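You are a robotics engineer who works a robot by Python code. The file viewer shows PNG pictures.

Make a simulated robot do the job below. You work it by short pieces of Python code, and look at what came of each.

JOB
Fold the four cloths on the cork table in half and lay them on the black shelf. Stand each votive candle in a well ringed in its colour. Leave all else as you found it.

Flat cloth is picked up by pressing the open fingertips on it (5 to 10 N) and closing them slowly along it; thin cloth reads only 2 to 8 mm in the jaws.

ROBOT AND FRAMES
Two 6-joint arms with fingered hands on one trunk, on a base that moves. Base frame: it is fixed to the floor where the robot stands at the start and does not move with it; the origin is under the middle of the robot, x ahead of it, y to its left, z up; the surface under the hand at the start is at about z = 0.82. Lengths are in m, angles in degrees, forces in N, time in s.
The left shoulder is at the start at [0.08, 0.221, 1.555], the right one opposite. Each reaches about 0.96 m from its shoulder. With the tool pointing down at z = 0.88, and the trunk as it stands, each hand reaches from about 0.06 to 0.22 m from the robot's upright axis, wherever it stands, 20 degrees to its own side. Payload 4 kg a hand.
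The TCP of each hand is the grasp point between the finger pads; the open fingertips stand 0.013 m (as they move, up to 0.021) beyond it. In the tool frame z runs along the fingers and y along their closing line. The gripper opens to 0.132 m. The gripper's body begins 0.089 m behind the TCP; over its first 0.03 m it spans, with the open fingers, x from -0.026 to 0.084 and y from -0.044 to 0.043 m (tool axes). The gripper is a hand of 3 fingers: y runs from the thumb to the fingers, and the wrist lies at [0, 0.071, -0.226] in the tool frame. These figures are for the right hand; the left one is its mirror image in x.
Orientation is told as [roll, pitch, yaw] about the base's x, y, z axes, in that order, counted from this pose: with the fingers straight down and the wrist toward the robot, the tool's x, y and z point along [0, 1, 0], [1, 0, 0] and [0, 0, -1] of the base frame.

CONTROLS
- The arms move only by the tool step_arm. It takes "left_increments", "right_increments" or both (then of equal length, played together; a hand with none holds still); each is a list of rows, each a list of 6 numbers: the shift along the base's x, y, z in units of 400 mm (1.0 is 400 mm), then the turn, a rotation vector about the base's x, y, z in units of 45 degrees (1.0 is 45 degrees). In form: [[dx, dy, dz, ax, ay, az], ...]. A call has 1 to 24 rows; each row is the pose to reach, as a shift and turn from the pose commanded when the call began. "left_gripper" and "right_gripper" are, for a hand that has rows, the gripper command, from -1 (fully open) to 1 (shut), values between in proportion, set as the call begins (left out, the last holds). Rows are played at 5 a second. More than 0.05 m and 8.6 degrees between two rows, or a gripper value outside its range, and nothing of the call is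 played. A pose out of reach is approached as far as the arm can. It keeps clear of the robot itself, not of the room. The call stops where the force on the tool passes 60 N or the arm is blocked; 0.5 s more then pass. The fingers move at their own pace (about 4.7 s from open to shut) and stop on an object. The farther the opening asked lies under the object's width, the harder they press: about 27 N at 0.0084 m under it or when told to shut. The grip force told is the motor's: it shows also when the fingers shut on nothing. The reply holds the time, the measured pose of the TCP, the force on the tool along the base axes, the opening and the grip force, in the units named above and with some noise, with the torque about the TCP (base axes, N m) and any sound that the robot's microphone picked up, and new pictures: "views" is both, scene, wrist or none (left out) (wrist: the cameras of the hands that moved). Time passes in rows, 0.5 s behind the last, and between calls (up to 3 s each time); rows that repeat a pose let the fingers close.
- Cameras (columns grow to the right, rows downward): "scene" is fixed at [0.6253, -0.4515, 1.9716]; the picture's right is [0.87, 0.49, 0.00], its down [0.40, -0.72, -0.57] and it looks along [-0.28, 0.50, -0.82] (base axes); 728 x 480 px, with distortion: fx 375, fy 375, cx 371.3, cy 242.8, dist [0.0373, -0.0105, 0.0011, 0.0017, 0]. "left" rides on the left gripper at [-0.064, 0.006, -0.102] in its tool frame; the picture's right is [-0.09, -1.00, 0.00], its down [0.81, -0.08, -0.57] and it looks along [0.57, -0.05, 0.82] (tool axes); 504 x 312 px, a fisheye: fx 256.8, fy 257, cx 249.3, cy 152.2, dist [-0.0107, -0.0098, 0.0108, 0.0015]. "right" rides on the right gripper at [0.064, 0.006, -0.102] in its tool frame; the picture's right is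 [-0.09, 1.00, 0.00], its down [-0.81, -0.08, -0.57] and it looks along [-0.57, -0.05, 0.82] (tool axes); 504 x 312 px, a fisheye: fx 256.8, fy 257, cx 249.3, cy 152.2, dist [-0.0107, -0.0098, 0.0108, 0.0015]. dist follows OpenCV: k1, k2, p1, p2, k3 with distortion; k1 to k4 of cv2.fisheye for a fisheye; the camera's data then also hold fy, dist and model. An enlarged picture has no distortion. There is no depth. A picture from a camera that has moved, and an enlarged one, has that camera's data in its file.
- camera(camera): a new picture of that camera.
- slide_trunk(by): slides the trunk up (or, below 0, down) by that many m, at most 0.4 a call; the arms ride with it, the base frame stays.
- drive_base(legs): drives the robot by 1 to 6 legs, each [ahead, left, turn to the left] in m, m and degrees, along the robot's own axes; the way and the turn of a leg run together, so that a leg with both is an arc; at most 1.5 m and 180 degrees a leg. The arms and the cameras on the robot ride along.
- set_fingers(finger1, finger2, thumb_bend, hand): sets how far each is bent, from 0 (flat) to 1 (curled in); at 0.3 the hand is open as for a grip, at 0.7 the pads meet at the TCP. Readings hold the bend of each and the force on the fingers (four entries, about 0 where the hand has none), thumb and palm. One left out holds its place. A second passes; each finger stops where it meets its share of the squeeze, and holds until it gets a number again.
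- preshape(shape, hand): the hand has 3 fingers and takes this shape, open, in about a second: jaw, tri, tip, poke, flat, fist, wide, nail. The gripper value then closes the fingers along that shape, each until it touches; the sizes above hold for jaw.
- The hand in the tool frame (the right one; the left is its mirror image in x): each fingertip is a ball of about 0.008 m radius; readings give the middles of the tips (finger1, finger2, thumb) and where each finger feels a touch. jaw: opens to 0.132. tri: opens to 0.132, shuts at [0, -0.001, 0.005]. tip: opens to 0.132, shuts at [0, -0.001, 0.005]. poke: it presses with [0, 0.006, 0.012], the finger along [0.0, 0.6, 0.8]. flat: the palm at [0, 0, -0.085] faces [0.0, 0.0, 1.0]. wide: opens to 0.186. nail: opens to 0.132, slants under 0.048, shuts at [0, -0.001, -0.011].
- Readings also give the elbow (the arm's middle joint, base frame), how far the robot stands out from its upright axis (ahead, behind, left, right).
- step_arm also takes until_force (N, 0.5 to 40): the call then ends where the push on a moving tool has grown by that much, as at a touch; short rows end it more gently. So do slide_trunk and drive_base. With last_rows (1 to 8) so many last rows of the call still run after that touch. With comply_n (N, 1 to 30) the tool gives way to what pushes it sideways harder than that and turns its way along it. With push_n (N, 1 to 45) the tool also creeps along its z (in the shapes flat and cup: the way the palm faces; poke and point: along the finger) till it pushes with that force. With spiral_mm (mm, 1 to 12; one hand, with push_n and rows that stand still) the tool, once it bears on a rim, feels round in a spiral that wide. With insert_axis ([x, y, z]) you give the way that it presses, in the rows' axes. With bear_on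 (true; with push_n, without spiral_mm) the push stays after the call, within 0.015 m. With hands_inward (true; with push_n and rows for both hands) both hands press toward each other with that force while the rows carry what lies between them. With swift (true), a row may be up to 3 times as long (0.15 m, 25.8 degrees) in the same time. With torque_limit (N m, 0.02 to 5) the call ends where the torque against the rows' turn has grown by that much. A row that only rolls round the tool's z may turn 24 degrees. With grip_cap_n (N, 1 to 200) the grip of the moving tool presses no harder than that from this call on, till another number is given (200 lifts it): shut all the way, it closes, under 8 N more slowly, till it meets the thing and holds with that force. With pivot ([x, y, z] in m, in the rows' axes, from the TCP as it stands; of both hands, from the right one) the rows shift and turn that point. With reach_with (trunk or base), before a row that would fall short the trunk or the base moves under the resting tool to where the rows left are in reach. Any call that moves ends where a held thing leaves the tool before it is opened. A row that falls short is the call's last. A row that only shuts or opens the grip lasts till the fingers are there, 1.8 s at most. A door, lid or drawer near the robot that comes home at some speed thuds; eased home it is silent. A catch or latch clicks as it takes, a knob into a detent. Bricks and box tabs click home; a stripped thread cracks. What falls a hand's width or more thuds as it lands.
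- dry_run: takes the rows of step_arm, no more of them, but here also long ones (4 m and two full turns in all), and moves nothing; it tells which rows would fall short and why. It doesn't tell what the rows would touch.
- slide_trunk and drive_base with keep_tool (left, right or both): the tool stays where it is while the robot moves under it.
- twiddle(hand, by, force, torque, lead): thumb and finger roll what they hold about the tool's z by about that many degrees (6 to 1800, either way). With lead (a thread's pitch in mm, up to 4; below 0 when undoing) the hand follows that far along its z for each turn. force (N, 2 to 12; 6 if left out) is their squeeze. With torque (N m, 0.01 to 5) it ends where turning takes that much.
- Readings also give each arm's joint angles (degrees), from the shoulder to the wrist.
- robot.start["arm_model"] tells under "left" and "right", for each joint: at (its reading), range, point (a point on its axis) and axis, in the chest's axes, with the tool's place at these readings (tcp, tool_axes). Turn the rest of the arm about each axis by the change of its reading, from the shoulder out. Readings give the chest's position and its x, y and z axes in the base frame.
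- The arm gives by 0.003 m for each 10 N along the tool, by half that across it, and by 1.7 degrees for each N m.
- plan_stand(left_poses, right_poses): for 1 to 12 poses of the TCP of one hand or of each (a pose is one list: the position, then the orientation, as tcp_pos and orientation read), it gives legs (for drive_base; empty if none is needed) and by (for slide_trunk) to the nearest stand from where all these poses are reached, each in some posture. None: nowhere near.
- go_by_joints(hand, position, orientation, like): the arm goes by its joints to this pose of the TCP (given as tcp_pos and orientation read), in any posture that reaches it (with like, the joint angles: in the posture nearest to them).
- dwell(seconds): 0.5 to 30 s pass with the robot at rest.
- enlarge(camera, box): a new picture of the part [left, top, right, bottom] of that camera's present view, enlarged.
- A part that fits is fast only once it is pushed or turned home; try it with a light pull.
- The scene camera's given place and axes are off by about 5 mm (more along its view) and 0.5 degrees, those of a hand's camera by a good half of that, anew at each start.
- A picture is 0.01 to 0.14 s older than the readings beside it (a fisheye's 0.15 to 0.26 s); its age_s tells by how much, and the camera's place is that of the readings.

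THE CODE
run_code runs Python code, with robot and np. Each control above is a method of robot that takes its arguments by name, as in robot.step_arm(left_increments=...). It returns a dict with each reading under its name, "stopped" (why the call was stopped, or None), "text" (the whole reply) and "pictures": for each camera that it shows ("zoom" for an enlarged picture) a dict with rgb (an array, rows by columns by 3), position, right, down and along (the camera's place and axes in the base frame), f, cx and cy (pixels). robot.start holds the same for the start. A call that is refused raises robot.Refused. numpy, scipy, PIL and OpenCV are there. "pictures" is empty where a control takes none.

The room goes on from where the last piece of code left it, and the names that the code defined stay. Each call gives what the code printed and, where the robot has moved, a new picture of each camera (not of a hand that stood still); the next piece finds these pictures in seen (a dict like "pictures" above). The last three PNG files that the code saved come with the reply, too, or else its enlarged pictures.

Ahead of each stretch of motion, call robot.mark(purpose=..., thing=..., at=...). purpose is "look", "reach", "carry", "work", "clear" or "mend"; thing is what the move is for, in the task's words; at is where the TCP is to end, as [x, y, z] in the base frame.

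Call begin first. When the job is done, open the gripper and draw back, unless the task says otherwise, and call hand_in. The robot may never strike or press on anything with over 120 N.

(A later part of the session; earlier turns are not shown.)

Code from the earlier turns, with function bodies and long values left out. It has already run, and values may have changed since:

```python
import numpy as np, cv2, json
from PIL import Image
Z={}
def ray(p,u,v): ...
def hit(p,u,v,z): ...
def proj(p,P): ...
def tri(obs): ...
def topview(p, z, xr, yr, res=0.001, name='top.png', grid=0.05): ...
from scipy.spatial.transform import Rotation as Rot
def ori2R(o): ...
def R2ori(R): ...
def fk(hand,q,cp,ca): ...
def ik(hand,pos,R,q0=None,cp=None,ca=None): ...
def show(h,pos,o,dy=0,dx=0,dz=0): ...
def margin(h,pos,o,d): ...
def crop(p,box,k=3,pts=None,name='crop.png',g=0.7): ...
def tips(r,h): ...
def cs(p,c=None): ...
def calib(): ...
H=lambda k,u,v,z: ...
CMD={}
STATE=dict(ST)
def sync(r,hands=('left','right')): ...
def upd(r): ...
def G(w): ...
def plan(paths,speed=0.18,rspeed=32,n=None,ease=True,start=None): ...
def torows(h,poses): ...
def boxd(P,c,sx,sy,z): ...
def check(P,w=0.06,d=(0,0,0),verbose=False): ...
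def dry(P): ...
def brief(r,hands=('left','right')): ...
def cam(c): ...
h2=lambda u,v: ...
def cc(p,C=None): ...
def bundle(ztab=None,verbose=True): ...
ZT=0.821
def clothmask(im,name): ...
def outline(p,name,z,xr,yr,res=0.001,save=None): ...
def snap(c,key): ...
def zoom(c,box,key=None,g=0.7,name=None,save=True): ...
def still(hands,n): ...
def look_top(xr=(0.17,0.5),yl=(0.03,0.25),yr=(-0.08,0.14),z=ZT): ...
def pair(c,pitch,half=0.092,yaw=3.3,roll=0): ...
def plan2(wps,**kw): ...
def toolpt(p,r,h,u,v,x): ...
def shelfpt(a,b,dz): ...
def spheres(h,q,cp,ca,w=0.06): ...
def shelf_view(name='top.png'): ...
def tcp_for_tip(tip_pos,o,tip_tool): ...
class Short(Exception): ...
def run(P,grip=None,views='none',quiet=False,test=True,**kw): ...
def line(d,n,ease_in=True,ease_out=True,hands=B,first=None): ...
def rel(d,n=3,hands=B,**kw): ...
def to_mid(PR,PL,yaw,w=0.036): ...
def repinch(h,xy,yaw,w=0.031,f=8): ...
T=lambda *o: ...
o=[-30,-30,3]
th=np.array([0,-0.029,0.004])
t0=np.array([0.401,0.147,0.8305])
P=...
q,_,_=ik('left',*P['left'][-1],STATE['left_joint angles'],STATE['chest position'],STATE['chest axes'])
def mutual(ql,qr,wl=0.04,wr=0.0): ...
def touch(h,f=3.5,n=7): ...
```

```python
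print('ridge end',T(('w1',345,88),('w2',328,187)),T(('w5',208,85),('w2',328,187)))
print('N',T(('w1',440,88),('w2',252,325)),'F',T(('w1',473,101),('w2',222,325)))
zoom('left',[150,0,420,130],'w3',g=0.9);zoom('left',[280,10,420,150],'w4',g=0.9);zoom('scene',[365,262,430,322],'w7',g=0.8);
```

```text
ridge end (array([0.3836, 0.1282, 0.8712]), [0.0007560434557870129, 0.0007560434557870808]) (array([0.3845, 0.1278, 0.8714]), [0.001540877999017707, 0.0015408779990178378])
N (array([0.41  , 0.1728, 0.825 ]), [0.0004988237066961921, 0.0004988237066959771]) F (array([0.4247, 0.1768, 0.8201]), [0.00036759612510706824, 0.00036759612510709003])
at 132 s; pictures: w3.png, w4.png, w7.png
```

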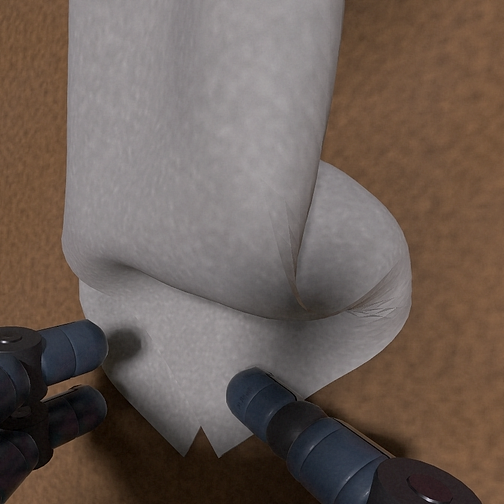

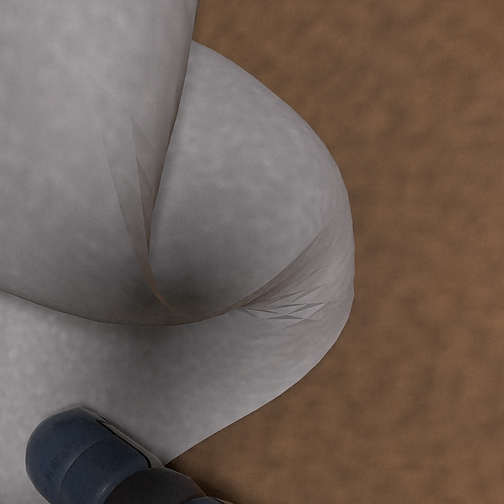

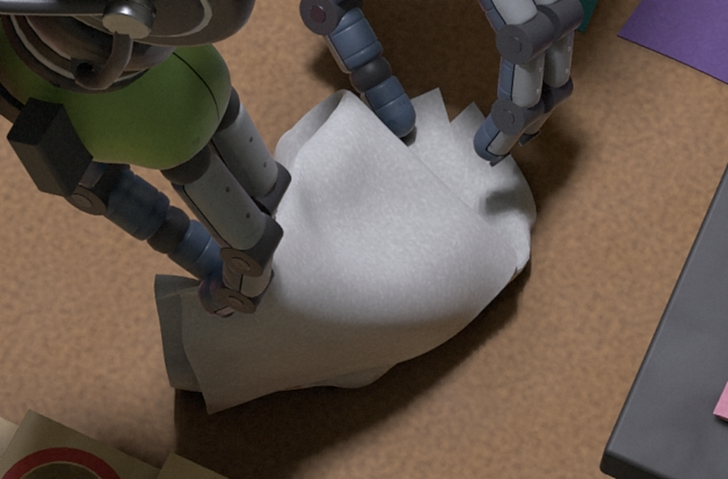

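```python
P=line([-0.11,0.018,0],11,hands=['left'],first={'left':np.array([0,0,-0.002])})
P['left'].insert(0,(CMD['left'][0]+[0,0,-0.002],CMD['left'][1]))
r=run(P); print(tips(r,'left')[2])
zoom('scene',[340,245,440,330],'w7',g=0.9);zoom('left',[0,0,440,60],'w3',g=0.9)
```

```text
t 135.1 stopped None
  left [0.3141, 0.1688, 0.8477] [-29.9, -29.7, 3.2] F [2.1, -0.1, 2.7] w 0.0391 gf 0.0 ff [0.0, 0.0, 0.0, 0.1, 3.9, 0.0] | cmd [0.3133 0.1686 0.8462]
[0.2918 0.1653 0.8307]
at 135 s; pictures: scene, left, w7.png, w3.png
```

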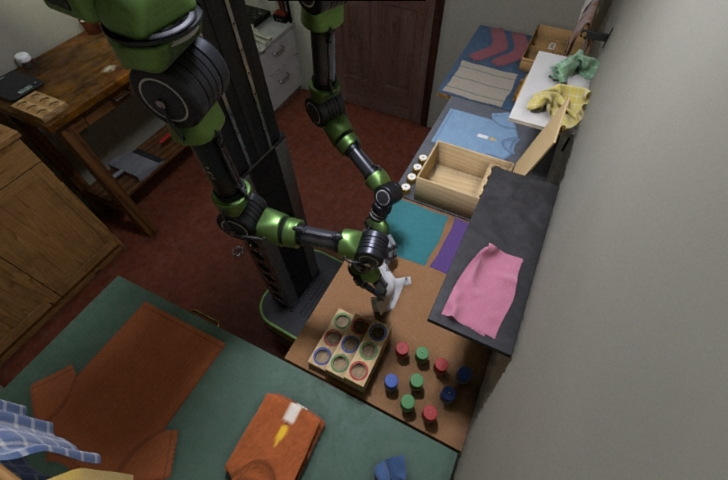

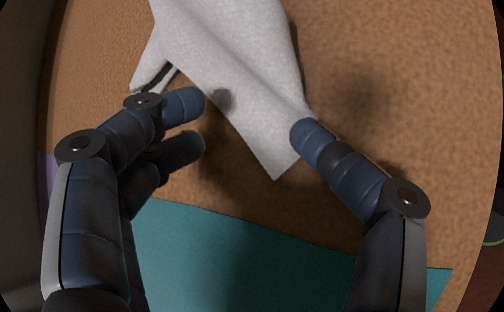

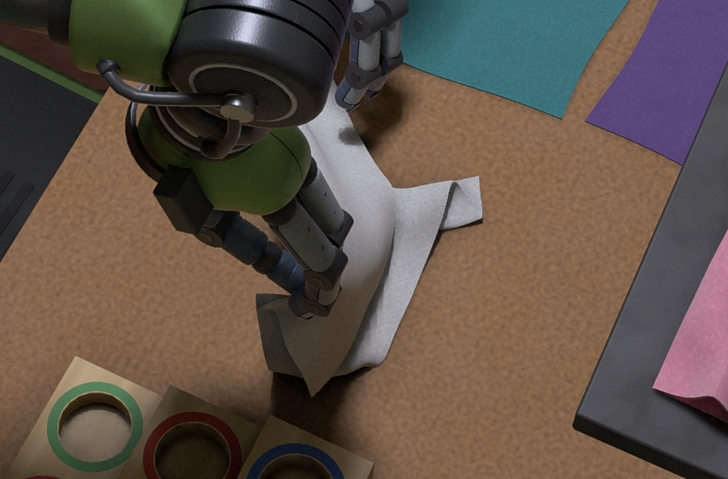

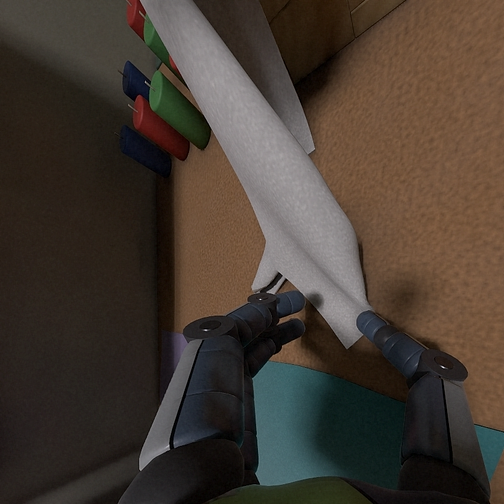

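```python
zoom('right',[40,0,460,6],'w6',g=1,save=False)
Image.fromarray(topview(cc(Z['w6']),ZT+0.003,(0.22,0.52),(-0.04,0.24),0.0004,None,0.02)).save('top.png')
zoom('scene',[370,262,425,322],'w7',g=0.8);zoom('left',[100,0,330,200],'w3',g=0.9)
```

```text
at 135 s; pictures: top.png, w7.png, w3.png
```

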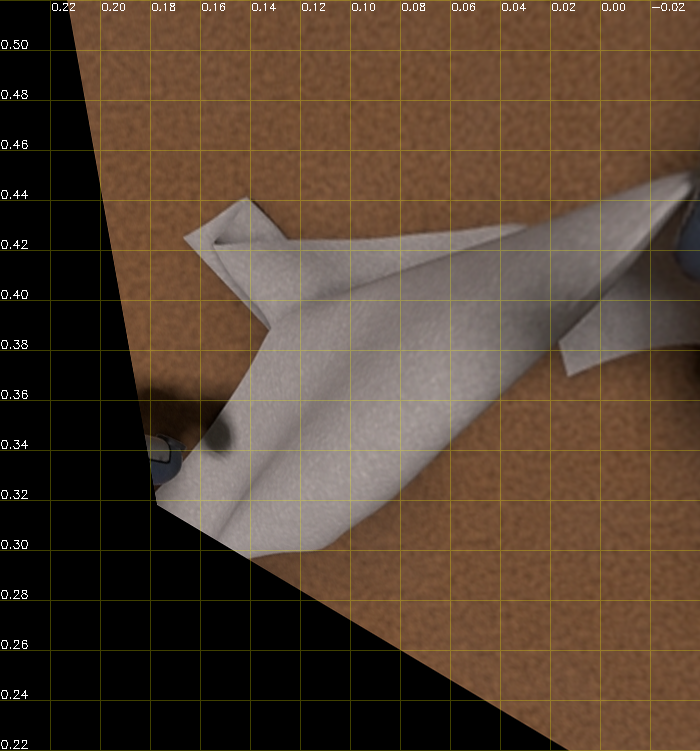

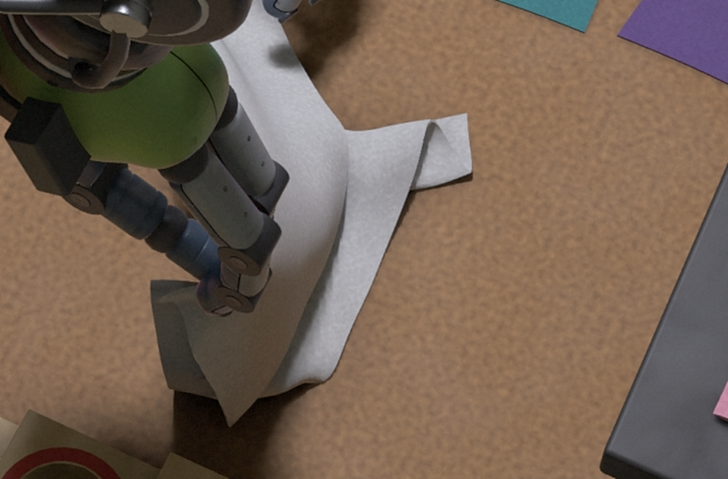

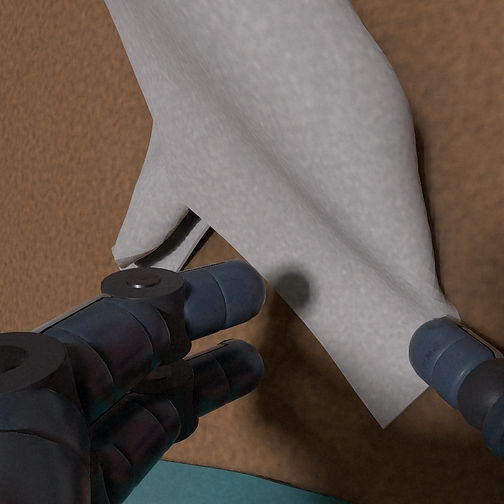

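```python
o=[14,-36,-70]
t0=np.array([0.4345,0.146,0.8305]); d=np.array([0.085,0.015,0])
robot.mark(purpose='mend',thing='white cloth',at=tcp_for_tip(t0+d,o,th).round(3).tolist())
p0,R_=CMD['left']
P=plan({'left':[(p0+[0,0.004,0.018],R_),(tcp_for_tip([0.37,0.20,0.875],[-8,-34,-35],th),[-8,-34,-35]),(tcp_for_tip(t0+[0,0.01,0.028],o,th),o),(tcp_for_tip(t0+[0,0,0.006],o,th),o)]},speed=0.1,rspeed=30)
check(P,0.04);dry(P); check({'left':[(tcp_for_tip(t0+d,o,th),ori2R(o))]},0.04)
q=STATE['left_joint angles']
for p_,R_ in P['left'][::3]+[P['left'][-1]]:
    q,_,_=ik('left',p_,R_,q,STATE['chest position'],STATE['chest axes']); print(mutual(q,STATE['right_joint angles']))
```

```text
left 15 rows; err 0.0000 0.0 wristmargin 28.0 {'shelf': (0.108, 11.0, 'wrist'), 'box': (0.143, 0.0, 'wrist'), 'wall': (0.287, 12.0, 'fing')} q end [-28.   5.   0.  66. -11. -67. -30.]
every row is in reach
left fingertips at the last pose, as now bent (base frame): [[0.44, 0.097, 0.867], [0.461, 0.108, 0.872], [0.435, 0.145, 0.838]]
left 1 rows; err 0.0000 0.0 wristmargin 55.8 {'shelf': (0.031, 0.0, 'wrist'), 'box': (0.242, 0.0, 'wrist'), 'wall': (0.202, 0.0, 'fing')} q end [-21.  19.   0.  44. -11. -59. -35.]
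(0.117, 'cam', 'cam')
(0.104, 'cam', 'cam')
(0.092, 'cam', 'cam')
(0.078, 'wrist', 'cam')
(0.035, 'wrist', 'cam')
(0.024, 'wrist', 'cam')
at 135 s; pictures: scene
```

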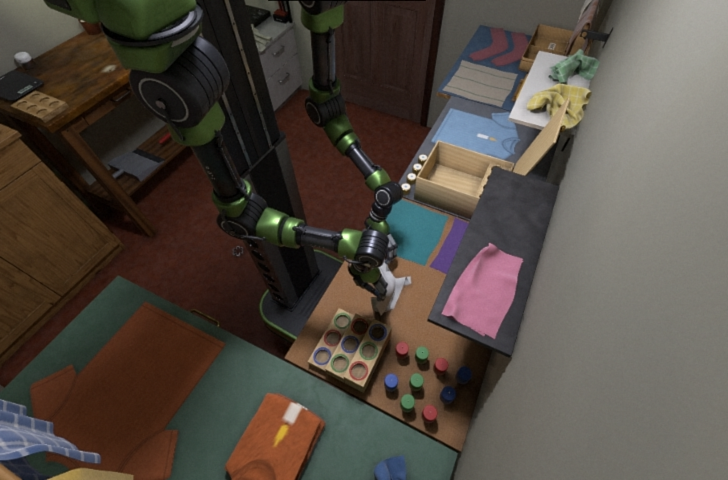

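```python
o=[14,-40,-70]
p0,R_=CMD['left']
P=plan({'left':[(p0+[0,0.004,0.018],R_),(tcp_for_tip([0.37,0.20,0.875],[-8,-36,-35],th),[-8,-36,-35]),(tcp_for_tip(t0+[0,0.01,0.028],o,th),o),(tcp_for_tip(t0+[0,0,0.007],o,th),o)]},speed=0.1,rspeed=30)
r=run(P)
zoom('left',[200,30,400,210],'w3',g=0.9);zoom('scene',[370,255,430,315],'w7',g=0.8);print(tips(r,'left')[2])
```

```text
t 139.1 stopped None
  left [0.4404, 0.1276, 0.8592] [13.8, -39.9, -70.1] F [-0.9, -0.4, -1.9] w 0.0406 gf 0.2 ff [0.0, 0.1, 0.0, 0.0, 0.0, 0.0] | cmd [0.4403 0.1271 0.8591]
[0.4342 0.1472 0.837 ]
at 139 s; pictures: scene, left, w3.png, w7.png
```

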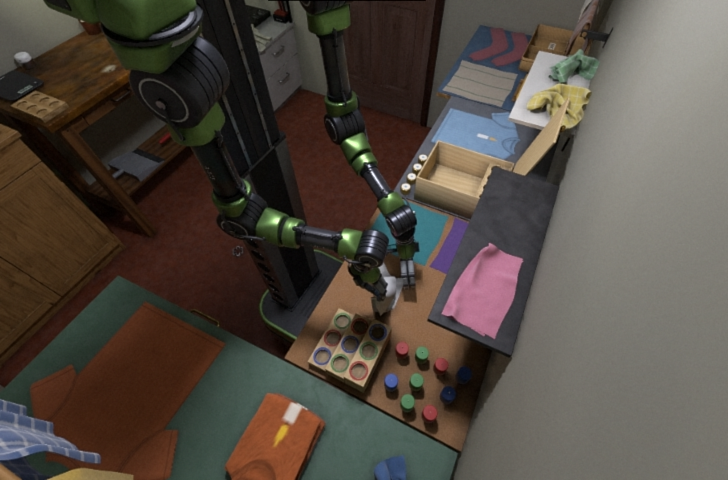

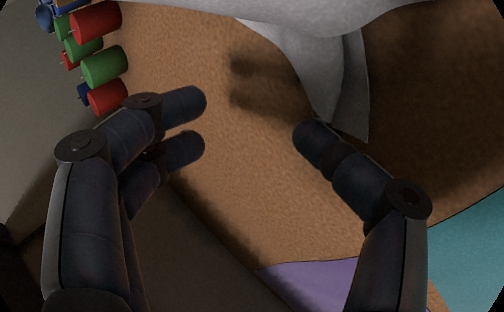

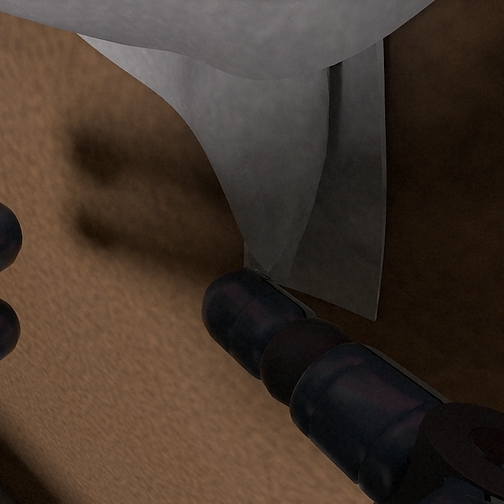

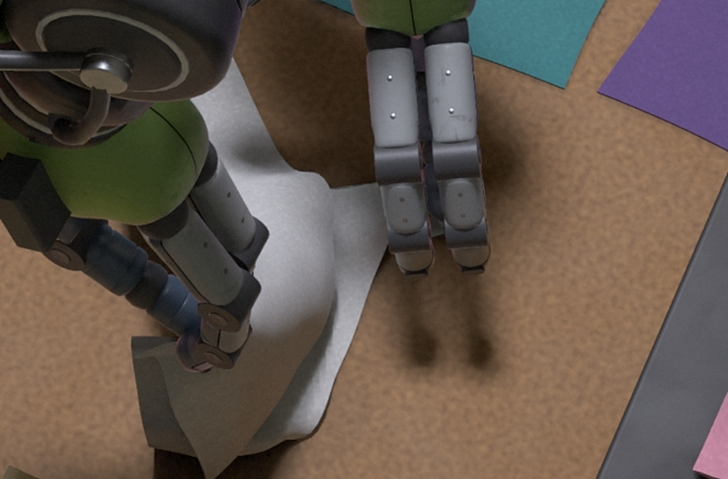

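```python
p=zoom('left',[270,10,390,160],'w3',g=0.5)
p=zoom('left',[100,0,480,20],'w4',g=0.7)
zoom('right',[120,0,400,4],'w6',g=0.8);
```

```text
at 139 s; pictures: w3.png, w4.png, w6.png
```

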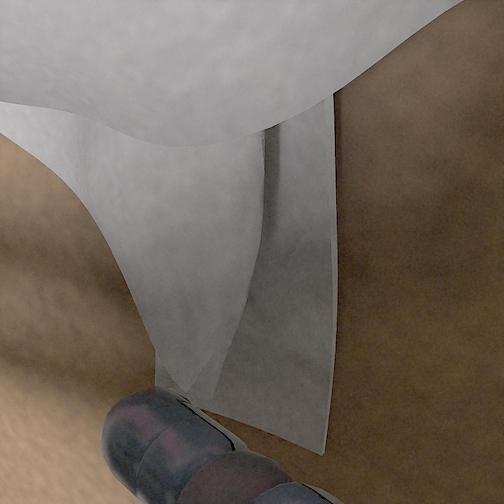

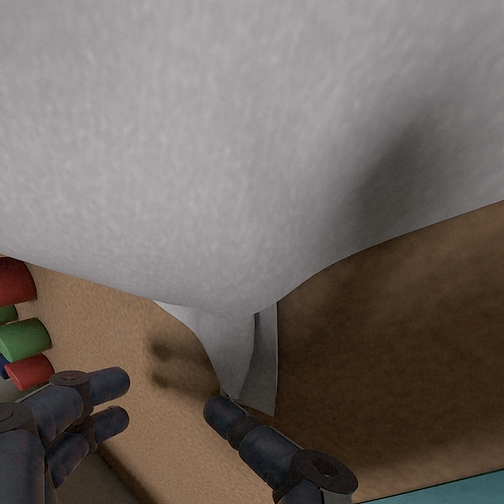

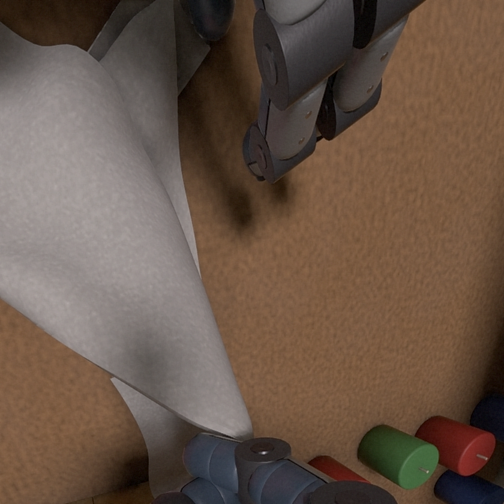

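```python
for n,(u,v) in dict(F=(324,455),edge=(336,200),tipU=(190,392),roll=(258,260),spot=(283,390)).items(): print(n,hit(cc(Z['w3']),u,v,ZT+0.003),hit(cc(Z['w3']),u,v,ZT+0.012))
```

```text
F [0.4203 0.1691 0.824 ] [0.4137 0.1671 0.833 ]
edge [0.3912 0.1407 0.824 ] [0.3872 0.1412 0.833 ]
tipU [0.4312 0.1466 0.824 ] [0.4236 0.1466 0.833 ]
roll [0.4046 0.1387 0.824 ] [0.3995 0.1394 0.833 ]
spot [0.4172 0.1565 0.824 ] [0.4109 0.1556 0.833 ]
at 139 s; pictures: none, as the robot has not moved
```

```python
t0=np.array([0.4195,0.159,0.8305]); p0,R_=CMD['left']
r=run(plan({'left':[(tcp_for_tip([0.430,0.157,0.845],o,th),o),(tcp_for_tip(t0+[0,0,0.012],o,th),o),(tcp_for_tip(t0+[0,0,0.004],o,th),o)]},n=5,ease=False))
r=touch('left')
p0,R_=CMD['left']; p1=p0+[0,0,-0.0015]
P=plan({'left':[(p1,R_),(p1+[0.04,0.018,0],R_),(p1+[0.092,-0.006,0],R_)]},speed=0.05)
P['left']=[(p1,R_)]+[(np.r_[p[:2],p1[2]],R) for p,R in P['left']]
check(P,0.04)
r=run(P); print(tips(r,'left')[2])
zoom('scene',[350,245,450,330],'w7',g=0.9);zoom('right',[40,0,460,6],'w6',g=1,save=False)
Image.fromarray(topview(cc(Z['w6']),ZT+0.003,(0.24,0.56),(-0.04,0.24),0.0004,None,0.02)).save('top.png')
```

```text
t 140.8 stopped None
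  left [0.4249, 0.1406, 0.8568] [13.8, -39.9, -70.1] F [-0.5, -0.3, -1.9] w 0.0406 gf 0.1 ff [0.1, 0.1, 0.1, 0.0, 0.1, 0.1] | cmd [0.4253 0.1401 0.8561]
t 142.4 stopped stopped in row 6 (left hand): the force on the tool changed by as much as was asked; the commanded pose now lies on the row's line, as far along as the tool got
  left [0.4251, 0.1402, 0.852] [13.8, -39.7, -70.1] F [-1.3, 0.3, 0.4] w 0.0394 gf 0.2 ff [0.1, 0.0, 0.0, 0.0, 0.0, 0.0] | cmd [0.4251 0.1402 0.852 ]
 thumb [0.4194 0.1588 0.8307]
left 14 rows; err 0.0000 0.0 wristmargin 52.5 {'shelf': (0.046, 13.0, 'wrist'), 'box': (0.207, 6.0, 'wrist'), 'wall': (0.211, 13.0, 'fing')} q end [-21.  17.   0.  47.  -8. -57. -37.]
t 145.8 stopped None
  left [0.5159, 0.1358, 0.8522] [13.6, -39.5, -69.9] F [-6.2, 3.9, 8.6] w 0.0401 gf 0.0 ff [0.1, 0.0, 0.0, 0.0, 0.1, 0.0] | cmd [0.5171 0.1342 0.8505]
[0.5098 0.1556 0.83  ]
at 146 s; pictures: scene, left, w7.png, top.png
```

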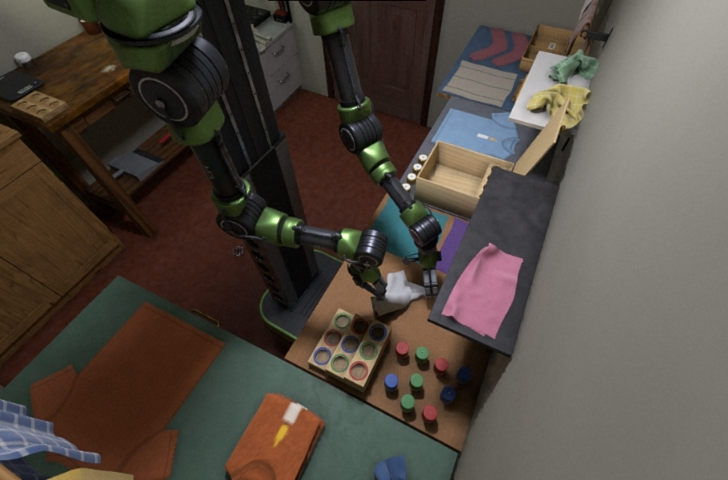

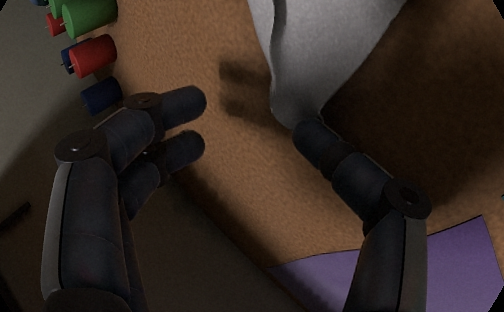

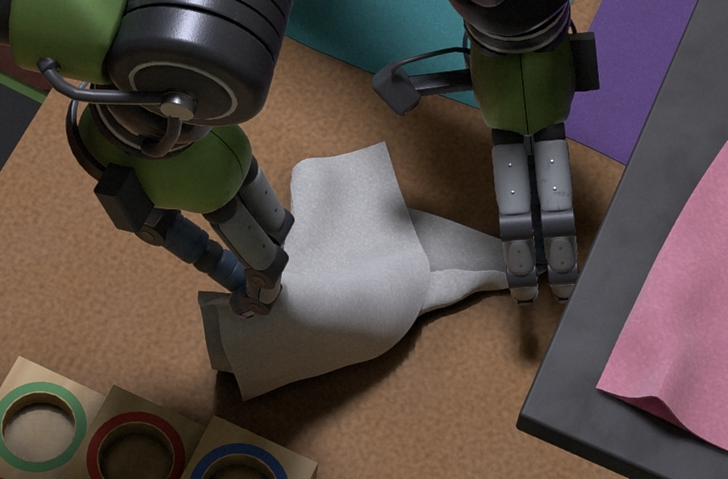

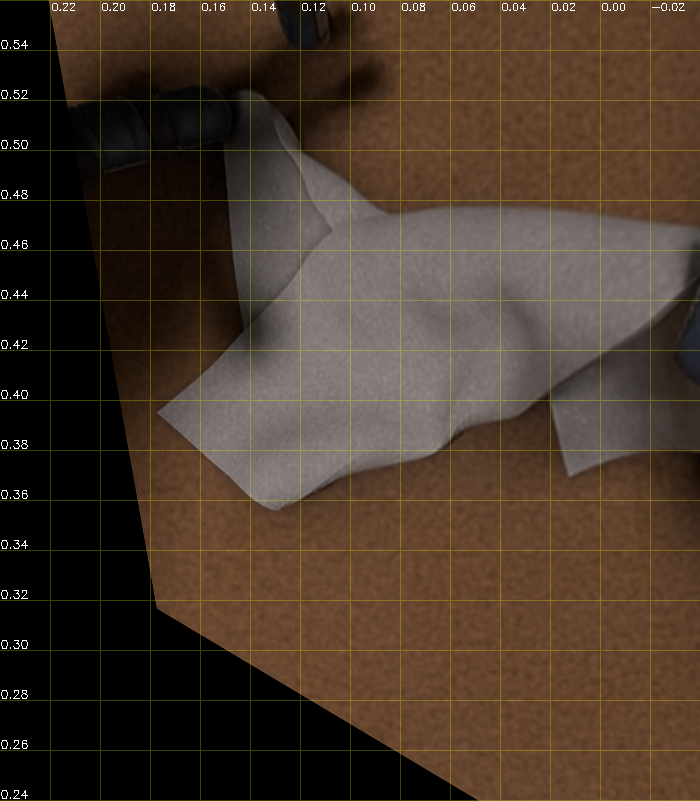

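```python
robot.mark(purpose='mend',thing='white cloth',at=[0.42,0.06,1.24])
sync(STATE,['left'])
p0,R_=CMD['left']; pr,Rr=CMD['right']
for oo in ([-70,-20,0],[-80,-20,0],[-70,-30,-20],[-80,0,0],[-70,0,0],[-60,-30,0]):
    q,e,ea=ik('left',np.array([0.42,0.07,1.0]),ori2R(oo),STATE['left_joint angles'],STATE['chest position'],STATE['chest axes']); print(oo,q.round(0),round(e,3),ori2R(oo)[:,2].round(2),ori2R(oo)[:,1].round(2))
P=plan({'left':[(p0+[-0.003,0.003,0.02],R_),([0.46,0.21,0.92],[-12,-34,-45]),([0.41,0.24,1.0],[-60,-22,0])],
        'right':[(pr+[0,0,0.002],Rr),([0.40,0.03,1.06],[0,-41,3]),([0.42,0.05,1.25],[0,-66,3])]},speed=0.11,rspeed=24)
check(P,0.04);dry(P)
```

```text
[-70, -20, 0] [ -11.   12.    0.   59.   56. -101.  -32.] 0.0 [ 0.12 -0.94 -0.32] [0.94 0.   0.34]
[-80, -20, 0] [  -9.   19.    0.   42.   60. -102.  -47.] 0.0 [ 0.06 -0.98 -0.16] [0.94 0.   0.34]
[-70, -30, -20] [ -12.   25.    0.   41.   43. -105.  -57.] 0.0 [-0.16 -0.94 -0.3 ] [ 0.81 -0.3   0.5 ]
[-80, 0, 0] [  -9.   29.    0.   21.   64. -108.  -40.] 0.0 [ 0.   -0.98 -0.17] [1. 0. 0.]
[-70, 0, 0] [ -10.   19.    0.   46.   62. -110.  -22.] 0.0 [ 0.   -0.94 -0.34] [1. 0. 0.]
[-60, -30, 0] [-14.   4.   0.  75.  48. -94. -26.] 0.0 [ 0.25 -0.87 -0.43] [0.87 0.   0.5 ]
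left 19 rows; err 0.0036 1.4 wristmargin 0.0 {'shelf': (0.034, 8.0, 'wrist'), 'box': (0.097, 18.0, 'wrist'), 'wall': (0.213, 0.0, 'fing')} q end [  11.    4.    0.   74.   41. -115.  -39.]
right 19 rows; err 0.0000 0.0 wristmargin 5.4 {'shelf': (0.122, 9.0, 'fing'), 'box': (0.419, 4.0, 'cam'), 'wall': (0.316, 18.0, 'fing')} q end [ -33.  -14.    0.  143.  -14. -105.   24.]
left hand would fall short: row 17, 18, 19 (row 17: joint 5 at its end (1 is at the shoulder); short by 0.006 m and 3.0 degrees; no clear posture reaches the last pose from here; it does with the base 0.071 m ahead and 0.071 to the left; it does with the tool turned by [14.0, 0.0, 6.0] degrees about the base axes; with reach_with the robot looks for a place from which the rows are in reach)
left fingertips at the last pose, as now bent (base frame): [[0.433, 0.228, 1.015], [0.442, 0.24, 0.996], [0.384, 0.235, 0.984]]
right fingertips at the last pose, as now bent (base frame): [[0.42, 0.061, 1.245], [0.427, 0.037, 1.254], [0.42, 0.049, 1.25]]
at 146 s; pictures: scene
```

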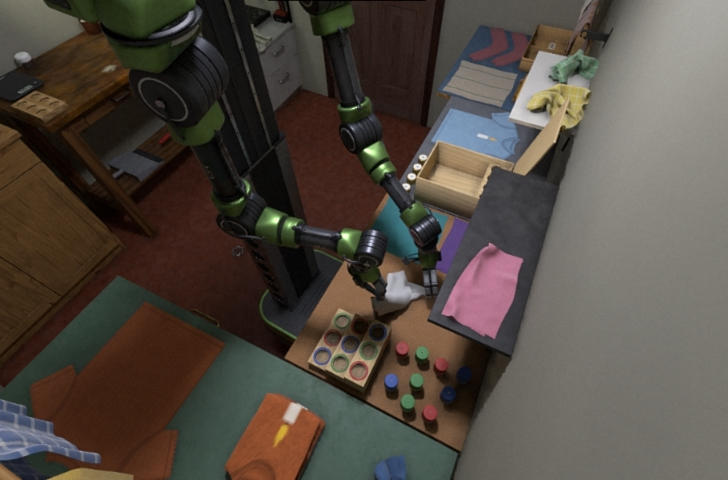

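```python
P=plan({'left':[(p0+[-0.003,0.003,0.02],R_),([0.46,0.19,0.905],[-15,-34,-42]),([0.40,0.19,0.93],[-60,-28,0])],
        'right':[(pr+[0,0,0.002],Rr),([0.395,0.02,1.04],[0,-38,3]),([0.40,0.04,1.18],[0,-56,3])]},speed=0.1,rspeed=24)
check(P,0.04)
r=run(P)
r=robot.dwell(seconds=2)
zoom('scene',[345,215,455,335],'w7',g=0.8);zoom('left',[60,0,440,40],'w4',g=0.7)
```

```text
left 18 rows; err 0.0000 0.0 wristmargin 16.1 {'shelf': (0.031, 6.0, 'wrist'), 'box': (0.064, 17.0, 'wrist'), 'wall': (0.213, 0.0, 'fing')} q end [  4.   5.   0.  62.  41. -98. -46.]
right 18 rows; err 0.0000 0.0 wristmargin 5.4 {'shelf': (0.129, 10.0, 'fing'), 'box': (0.42, 0.0, 'cam'), 'wall': (0.325, 0.0, 'fing')} q end [ -30.  -17.    0.  138.   -8. -106.   24.]
t 150.3 stopped None
  left [0.4015, 0.1882, 0.9278] [-60.2, -28.2, 0.7] F [-0.8, -0.4, -2.4] w 0.0398 gf 0.0 ff [0.1, 0.0, 0.0, 0.0, 0.0, 0.0] | cmd [0.4  0.19 0.93]
  right [0.3985, 0.0382, 1.1798] [-0.1, -56.1, 2.9] F [-3.0, -1.0, -0.9] w 0.0 gf 27.1 ff [0.1, 0.1, 0.0, 0.1, 0.1, 0.1] | cmd [0.4  0.04 1.18]
at 152 s; pictures: scene, right, left, w7.png, w4.png
```

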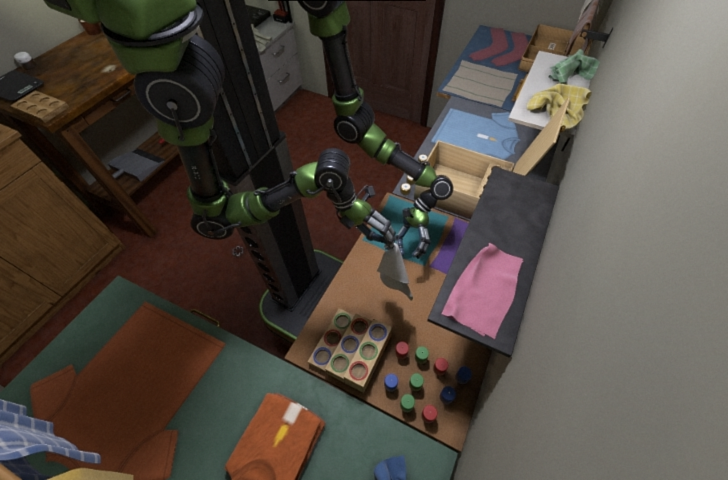

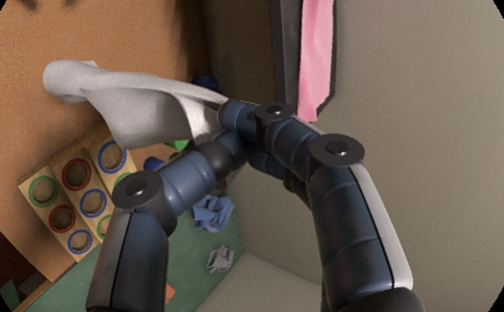

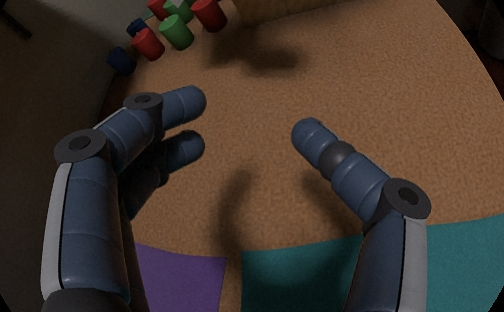

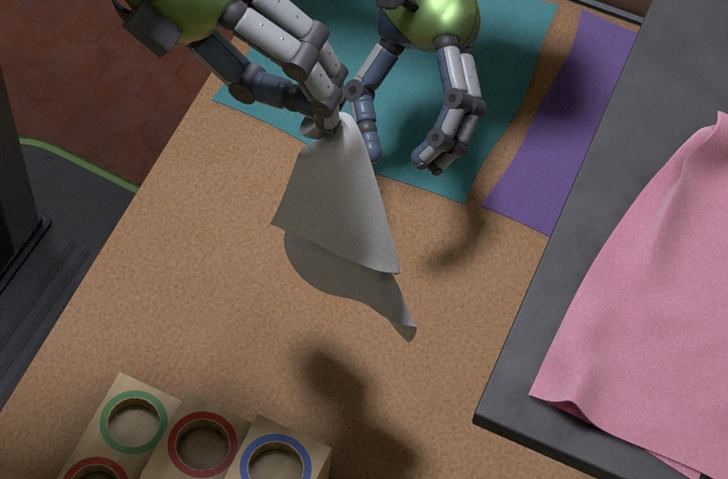

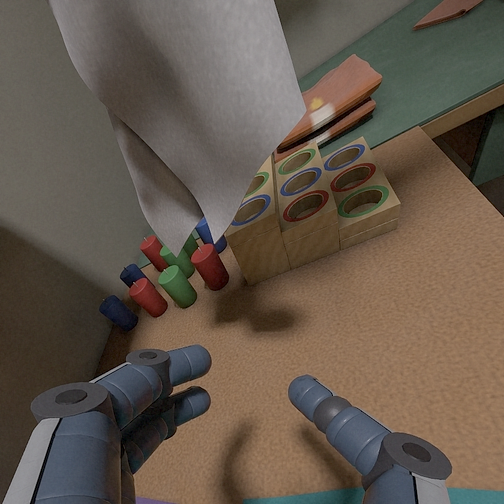

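```python
zoom('scene',[372,250,432,310],'w7',g=0.8);zoom('left',[110,0,330,6],'w4',g=0.7,save=False);zoom('right',[20,30,160,170],'w6',g=0.8)
zoom('left',[60,0,440,10],'w5',g=0.7,save=False); crop(Z['w5'],(20,40,360,380),2,None,'w5.png',g=0.7);
```

```text
at 152 s; pictures: w7.png, w6.png, w5.png
```

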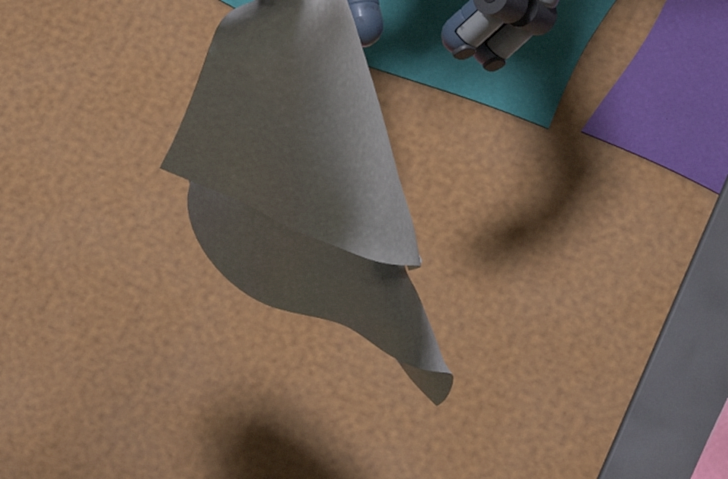

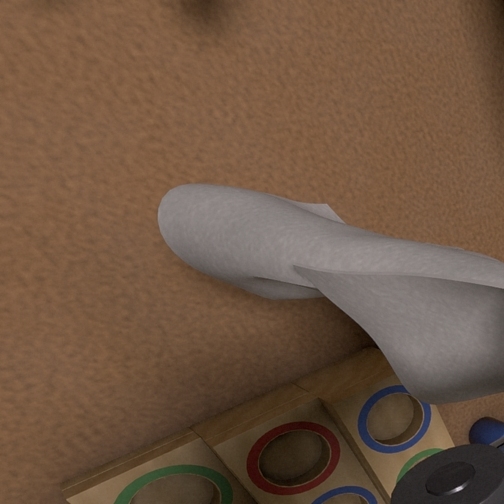

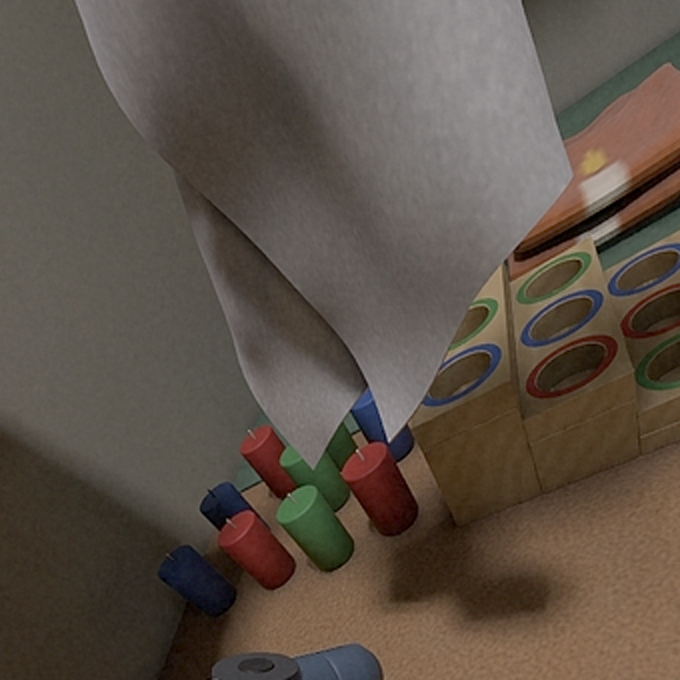

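```python
c5=lambda u,v:('w5',20+u/2,40+v/2)
F_,e=T(('w7',438,406),c5(314,469));print('F',F_,e, proj(cc(Z['w6']),F_))
N_,e=T(('w6',325,204),c5(389,443));print('N',N_,e,proj(cc(Z['w7']),N_))
L_,e=T(('w6',159,215),c5(572,178));print('lobe',L_,e,proj(cc(Z['w7']),L_))
L2,e=T(('w7',188,200),c5(572,178));print('lobe2',L2,e,proj(cc(Z['w6']),L2))
g=np.array(STATE['right_tcp_pos'])
for n,p_ in dict(F=F_,N=N_,L=L_).items(): print(n,np.linalg.norm(p_-g),np.linalg.norm(p_-L_))
print('FR',T(('w7',160,168),('w6',292,267)))
zoom('left',[0,0,504,3],'w4',g=0.7,save=False); crop(Z['w4'],(60,0,400,300),3,None,'w4.png',g=0.7);
```

```text
F [0.4837 0.0355 0.9298] [0.00040746985452468586, 0.0004074698545246584] [[424.8267 241.129 ]]
N [0.4318 0.0671 0.941 ] [0.00034999789086169914, 0.00034999789086168396] [[354.3582 267.7842]]
lobe [0.3602 0.077  0.9793] [0.001976152605709393, 0.0019761526057092793] [[205.3136 119.1381]]
lobe2 [0.3637 0.0474 0.9705] [0.005360886927422133, 0.005360886927422044] [[204.573  288.3196]]
F 0.2641400780470156 0.13937036929984933
N 0.24283349391423936 0.08181529090576298
L 0.20782886553310323 0.0
FR (array([0.374 , 0.0454, 1.0073]), [0.014573693622090397, 0.014573693622090343])
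at 152 s; pictures: w4.png
```

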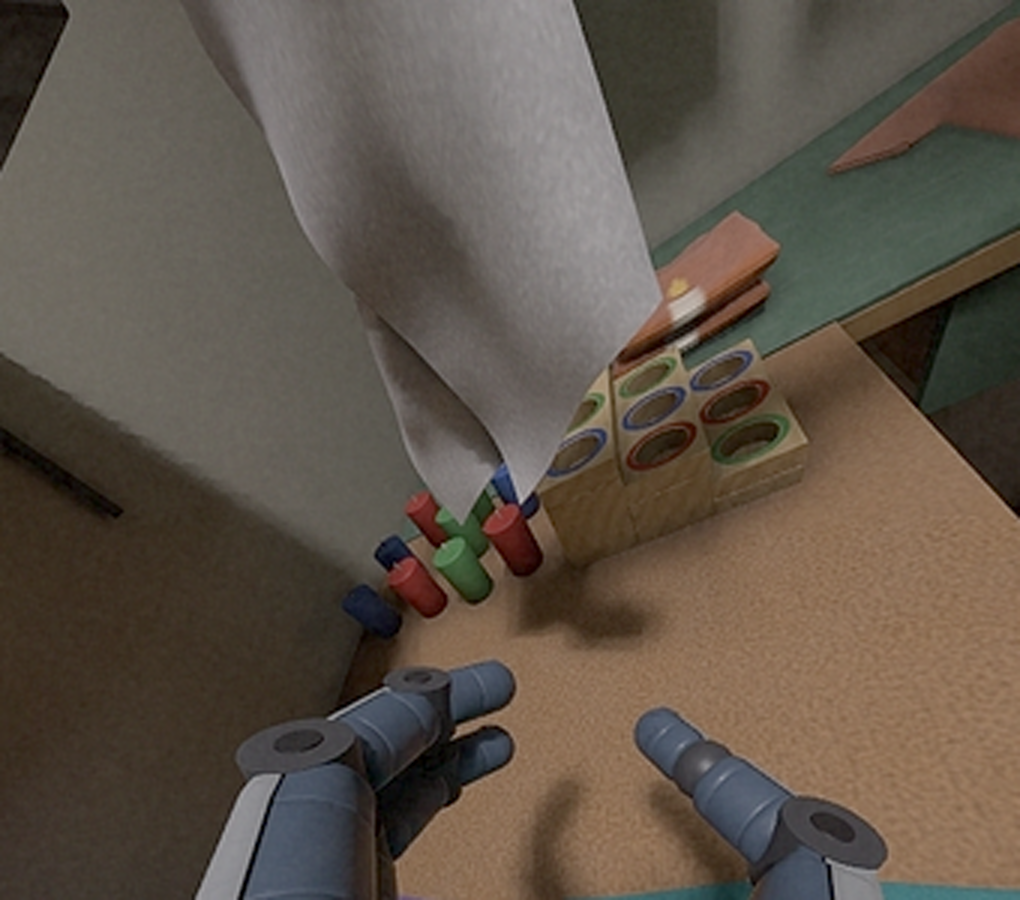

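```python
robot.mark(purpose='mend',thing='white cloth',at=[0.37,0.16,1.01])
oL=[-78,0,25]; zL=ori2R(oL)[:,2]; print(zL,ori2R(oL)[:,0],ori2R(oL)[:,1])
Lp=np.array([0.398,0.093,1.005])
P=plan({'right':[([0.40,0.05,1.18],[0,-56,-57])],'left':[(Lp-0.085*zL,oL)]},speed=0.08,rspeed=16)
check(P,0.07);dry(P); check({'left':[(Lp+0.02*zL,ori2R(oL))]},0.07)
ql,_,_=ik('left',Lp+0.02*zL,ori2R(oL),STATE['left_joint angles'],STATE['chest position'],STATE['chest axes']);qr,_,_=ik('right',*P['right'][-1],STATE['right_joint angles'],STATE['chest position'],STATE['chest axes']);print(mutual(ql,qr))
```

```text
[ 0.4134 -0.8865 -0.2079] [-0.0879  0.1884 -0.9781] [ 0.9063  0.4226 -0.    ]
right 21 rows; err 0.0123 5.8 wristmargin 0.0 {'shelf': (0.148, 14.0, 'fing'), 'box': (0.415, 20.0, 'j7'), 'wall': (0.322, 4.0, 'fing')} q end [ -44.    3.    0.  115.  -21. -115.   91.]
left 21 rows; err 0.0000 0.0 wristmargin 8.1 {'shelf': (0.078, 0.0, 'wrist'), 'box': (0.06, 7.0, 'wrist'), 'wall': (0.277, 0.0, 'wrist')} q end [   6.   -9.    0.   79.   74. -106.  -16.]
right hand would fall short: row 12, 13, 14, 15, 16, 17, 18, 19, 20, 21 (row 12: joint 5 at its end (1 is at the shoulder); short by 0.002 m and 3.0 degrees; no clear posture reaches the last pose from here; it does with the base 0.0 m ahead and 0.2 to the left; it does with the tool turned by [5.0, -7.0, 12.0] degrees about the base axes; with reach_with the robot looks for a place from which the rows are in reach)
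left fingertips at the last pose, as now bent (base frame): [[0.392, 0.172, 1.031], [0.391, 0.177, 1.008], [0.34, 0.151, 1.019]]
right fingertips at the last pose, as now bent (base frame): [[0.409, 0.054, 1.174], [0.393, 0.036, 1.184], [0.4, 0.047, 1.179]]
left 1 rows; err 0.0000 0.0 wristmargin 24.7 {'shelf': (0.116, 0.0, 'wrist'), 'box': (0.142, 0.0, 'wrist'), 'wall': (0.301, 0.0, 'fing')} q end [-11.   0.   0.  65.  81. -90. -17.]
(0.053, 'cam', 'thumb')
at 152 s; pictures: scene
```

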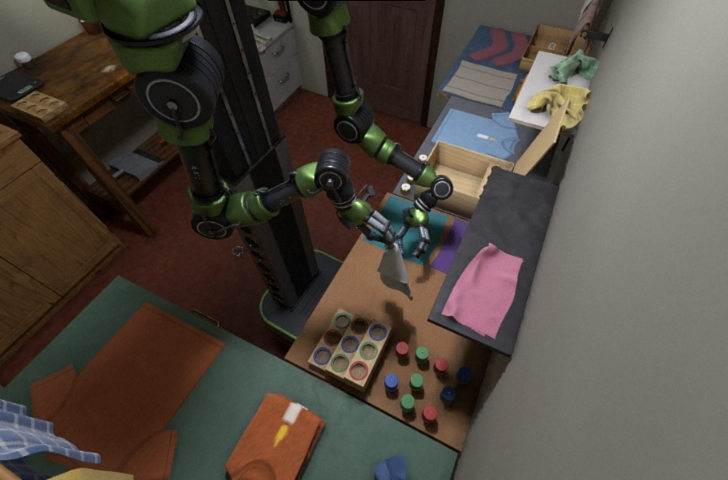

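```python
cp,ca=STATE['chest position'],STATE['chest axes']
for gp in([0.42,0.03,1.16],[0.44,0.05,1.16],[0.44,0.02,1.14]):
  for dy in(-25,-35,-45,-55):
    qr,e,ea=ik('right',np.array(gp),ori2R([0,-56,3+dy]),STATE['right_joint angles'],cp,ca)
    Lp=np.array(gp)+Rot.from_euler('z',dy,degrees=True).apply([-0.035,0.019,-0.175]); oL=[-78,0,85+dy]; zL=ori2R(oL)[:,2]
    q1,e1,_=ik('left',Lp+0.02*zL,ori2R(oL),STATE['left_joint angles'],cp,ca);q2,e2,_=ik('left',Lp-0.07*zL,ori2R(oL),STATE['left_joint angles'],cp,ca)
    print(gp,dy,'R',qr[5].round(0),round(e,3),'L',q1.round(0),round(e1,3),q2.round(0),round(e2,3),mutual(q1,qr,0.07))
```

```text
[0.42, 0.03, 1.16] -25 R -109.0 0.0 L [-35.  -9.   0.  71. 113. -38. -27.] 0.0 [-38. -23.   0.  86. 115. -36. -28.] 0.0 (0.059, 'cam', 'thumb')
[0.42, 0.03, 1.16] -35 R -112.0 0.0 L [-26.  -7.   0.  69. 100. -54. -20.] 0.0 [-20. -20.   0.  84.  96. -59. -18.] 0.0 (0.059, 'cam', 'thumb')
[0.42, 0.03, 1.16] -45 R -115.0 0.0 L [-20.  -2.   0.  64.  92. -69. -19.] 0.0 [ -9. -15.   0.  80.  86. -78. -16.] 0.0 (0.059, 'cam', 'thumb')
[0.42, 0.03, 1.16] -55 R -115.0 0.003 L [-15.   4.   0.  58.  85. -81. -21.] 0.0 [ -3.  -7.   0.  73.  79. -93. -17.] 0.0 (0.057, 'cam', 'thumb')
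[0.44, 0.05, 1.16] -25 R -109.0 0.0 L [-29.  -8.   0.  70. 108. -43. -24.] 0.0 [-29. -22.   0.  85. 107. -43. -23.] 0.0 (0.059, 'cam', 'thumb')
[0.44, 0.05, 1.16] -35 R -112.0 0.0 L [-21.  -5.   0.  67.  97. -59. -20.] 0.0 [-13. -19.   0.  83.  92. -65. -17.] 0.0 (0.059, 'cam', 'thumb')
[0.44, 0.05, 1.16] -45 R -114.0 0.0 L [-15.  -0.   0.  62.  89. -73. -19.] 0.0 [ -4. -12.   0.  78.  84. -83. -16.] 0.0 (0.059, 'cam', 'thumb')
[0.44, 0.05, 1.16] -55 R -115.0 0.002 L [-11.   6.   0.  54.  83. -85. -22.] 0.0 [  1.  -4.   0.  70.  78. -96. -18.] 0.0 (0.058, 'cam', 'thumb')
[0.44, 0.02, 1.14] -25 R -105.0 0.0 L [-34.  -4.   0.  62. 117. -40. -32.] 0.0 [-36. -18.   0.  78. 117. -38. -31.] 0.0 (0.059, 'cam', 'thumb')
[0.44, 0.02, 1.14] -35 R -108.0 0.0 L [-26.  -1.   0.  59. 103. -55. -26.] 0.0 [-21. -15.   0.  76.  98. -59. -21.] 0.0 (0.059, 'cam', 'thumb')
[0.44, 0.02, 1.14] -45 R -111.0 0.0 L [-20.   4.   0.  53.  94. -68. -25.] 0.0 [-10. -10.   0.  72.  87. -77. -20.] 0.0 (0.059, 'cam', 'thumb')
[0.44, 0.02, 1.14] -55 R -113.0 0.0 L [-16.  11.   0.  44.  86. -80. -27.] 0.0 [ -4.  -2.   0.  64.  80. -91. -21.] 0.0 (0.059, 'cam', 'thumb')
at 152 s; pictures: none, as the robot has not moved
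```

```python
gp=np.array([0.43,0.04,1.15]);dy=-40
Lp=gp+Rot.from_euler('z',dy,degrees=True).apply([-0.035,0.019,-0.175]); oL=[-78,0,85+dy]; zL=ori2R(oL)[:,2]
robot.mark(purpose='mend',thing='white cloth',at=(Lp-0.07*zL).round(3).tolist())
P=plan({'right':[(gp,[0,-56,3+dy])],'left':[(Lp-0.07*zL,oL)]},speed=0.08,rspeed=16)
check(P,0.07)
r=run(P,grip={'left':G(0.075)})
r=robot.dwell(seconds=2.5)
print(Lp)
```

```text
right 19 rows; err 0.0000 0.0 wristmargin 3.2 {'shelf': (0.109, 18.0, 'fing'), 'box': (0.419, 18.0, 'cam'), 'wall': (0.293, 18.0, 'fing')} q end [ -39.   -1.    0.  117.  -18. -112.   69.]
left 19 rows; err 0.0000 0.0 wristmargin 16.6 {'shelf': (0.08, 0.0, 'wrist'), 'box': (0.061, 3.0, 'wrist'), 'wall': (0.279, 0.0, 'wrist')} q end [-11. -16.   0.  79.  89. -72. -18.]
t 156.6 stopped None
  right [0.4281, 0.0398, 1.149] [0.0, -56.0, -36.8] F [-3.0, -0.8, 0.7] w 0.0 gf 27.1 ff [0.1, 0.1, 0.1, 0.0, 0.0, 0.1] | cmd [0.43 0.04 1.15]
  left [0.3678, 0.123, 0.9875] [-77.8, -0.4, 45.7] F [-1.4, 0.0, -3.0] w 0.0745 gf 0.1 ff [0.0, 0.0, 0.1, 0.0, 0.1, 0.0] | cmd [0.367  0.1255 0.9896]
[0.4154 0.0771 0.975 ]
at 159 s; pictures: scene, right, left
```

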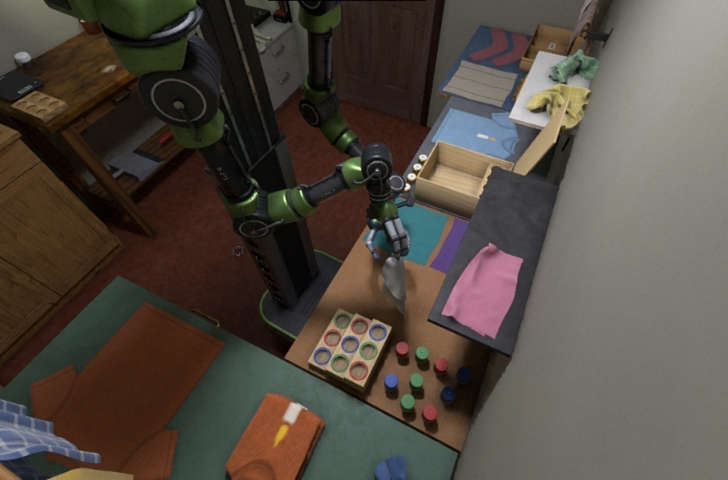

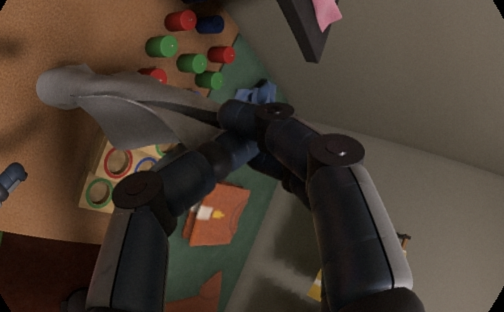

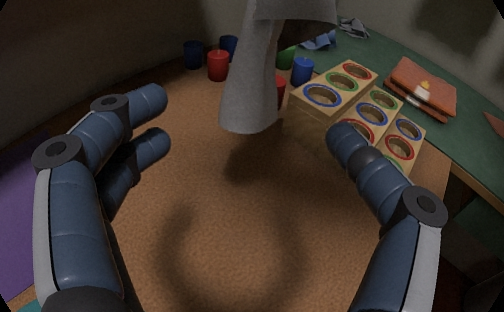

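```python
zoom('scene',[372,245,442,315],'w7',g=0.8);snap('right','R6');snap('left','L6')
zoom('left',[60,0,440,60],'w5',g=0.7);zoom('right',[0,20,260,220],'w6',g=0.8);
```

```text
at 159 s; pictures: w7.png, w5.png, w6.png
```

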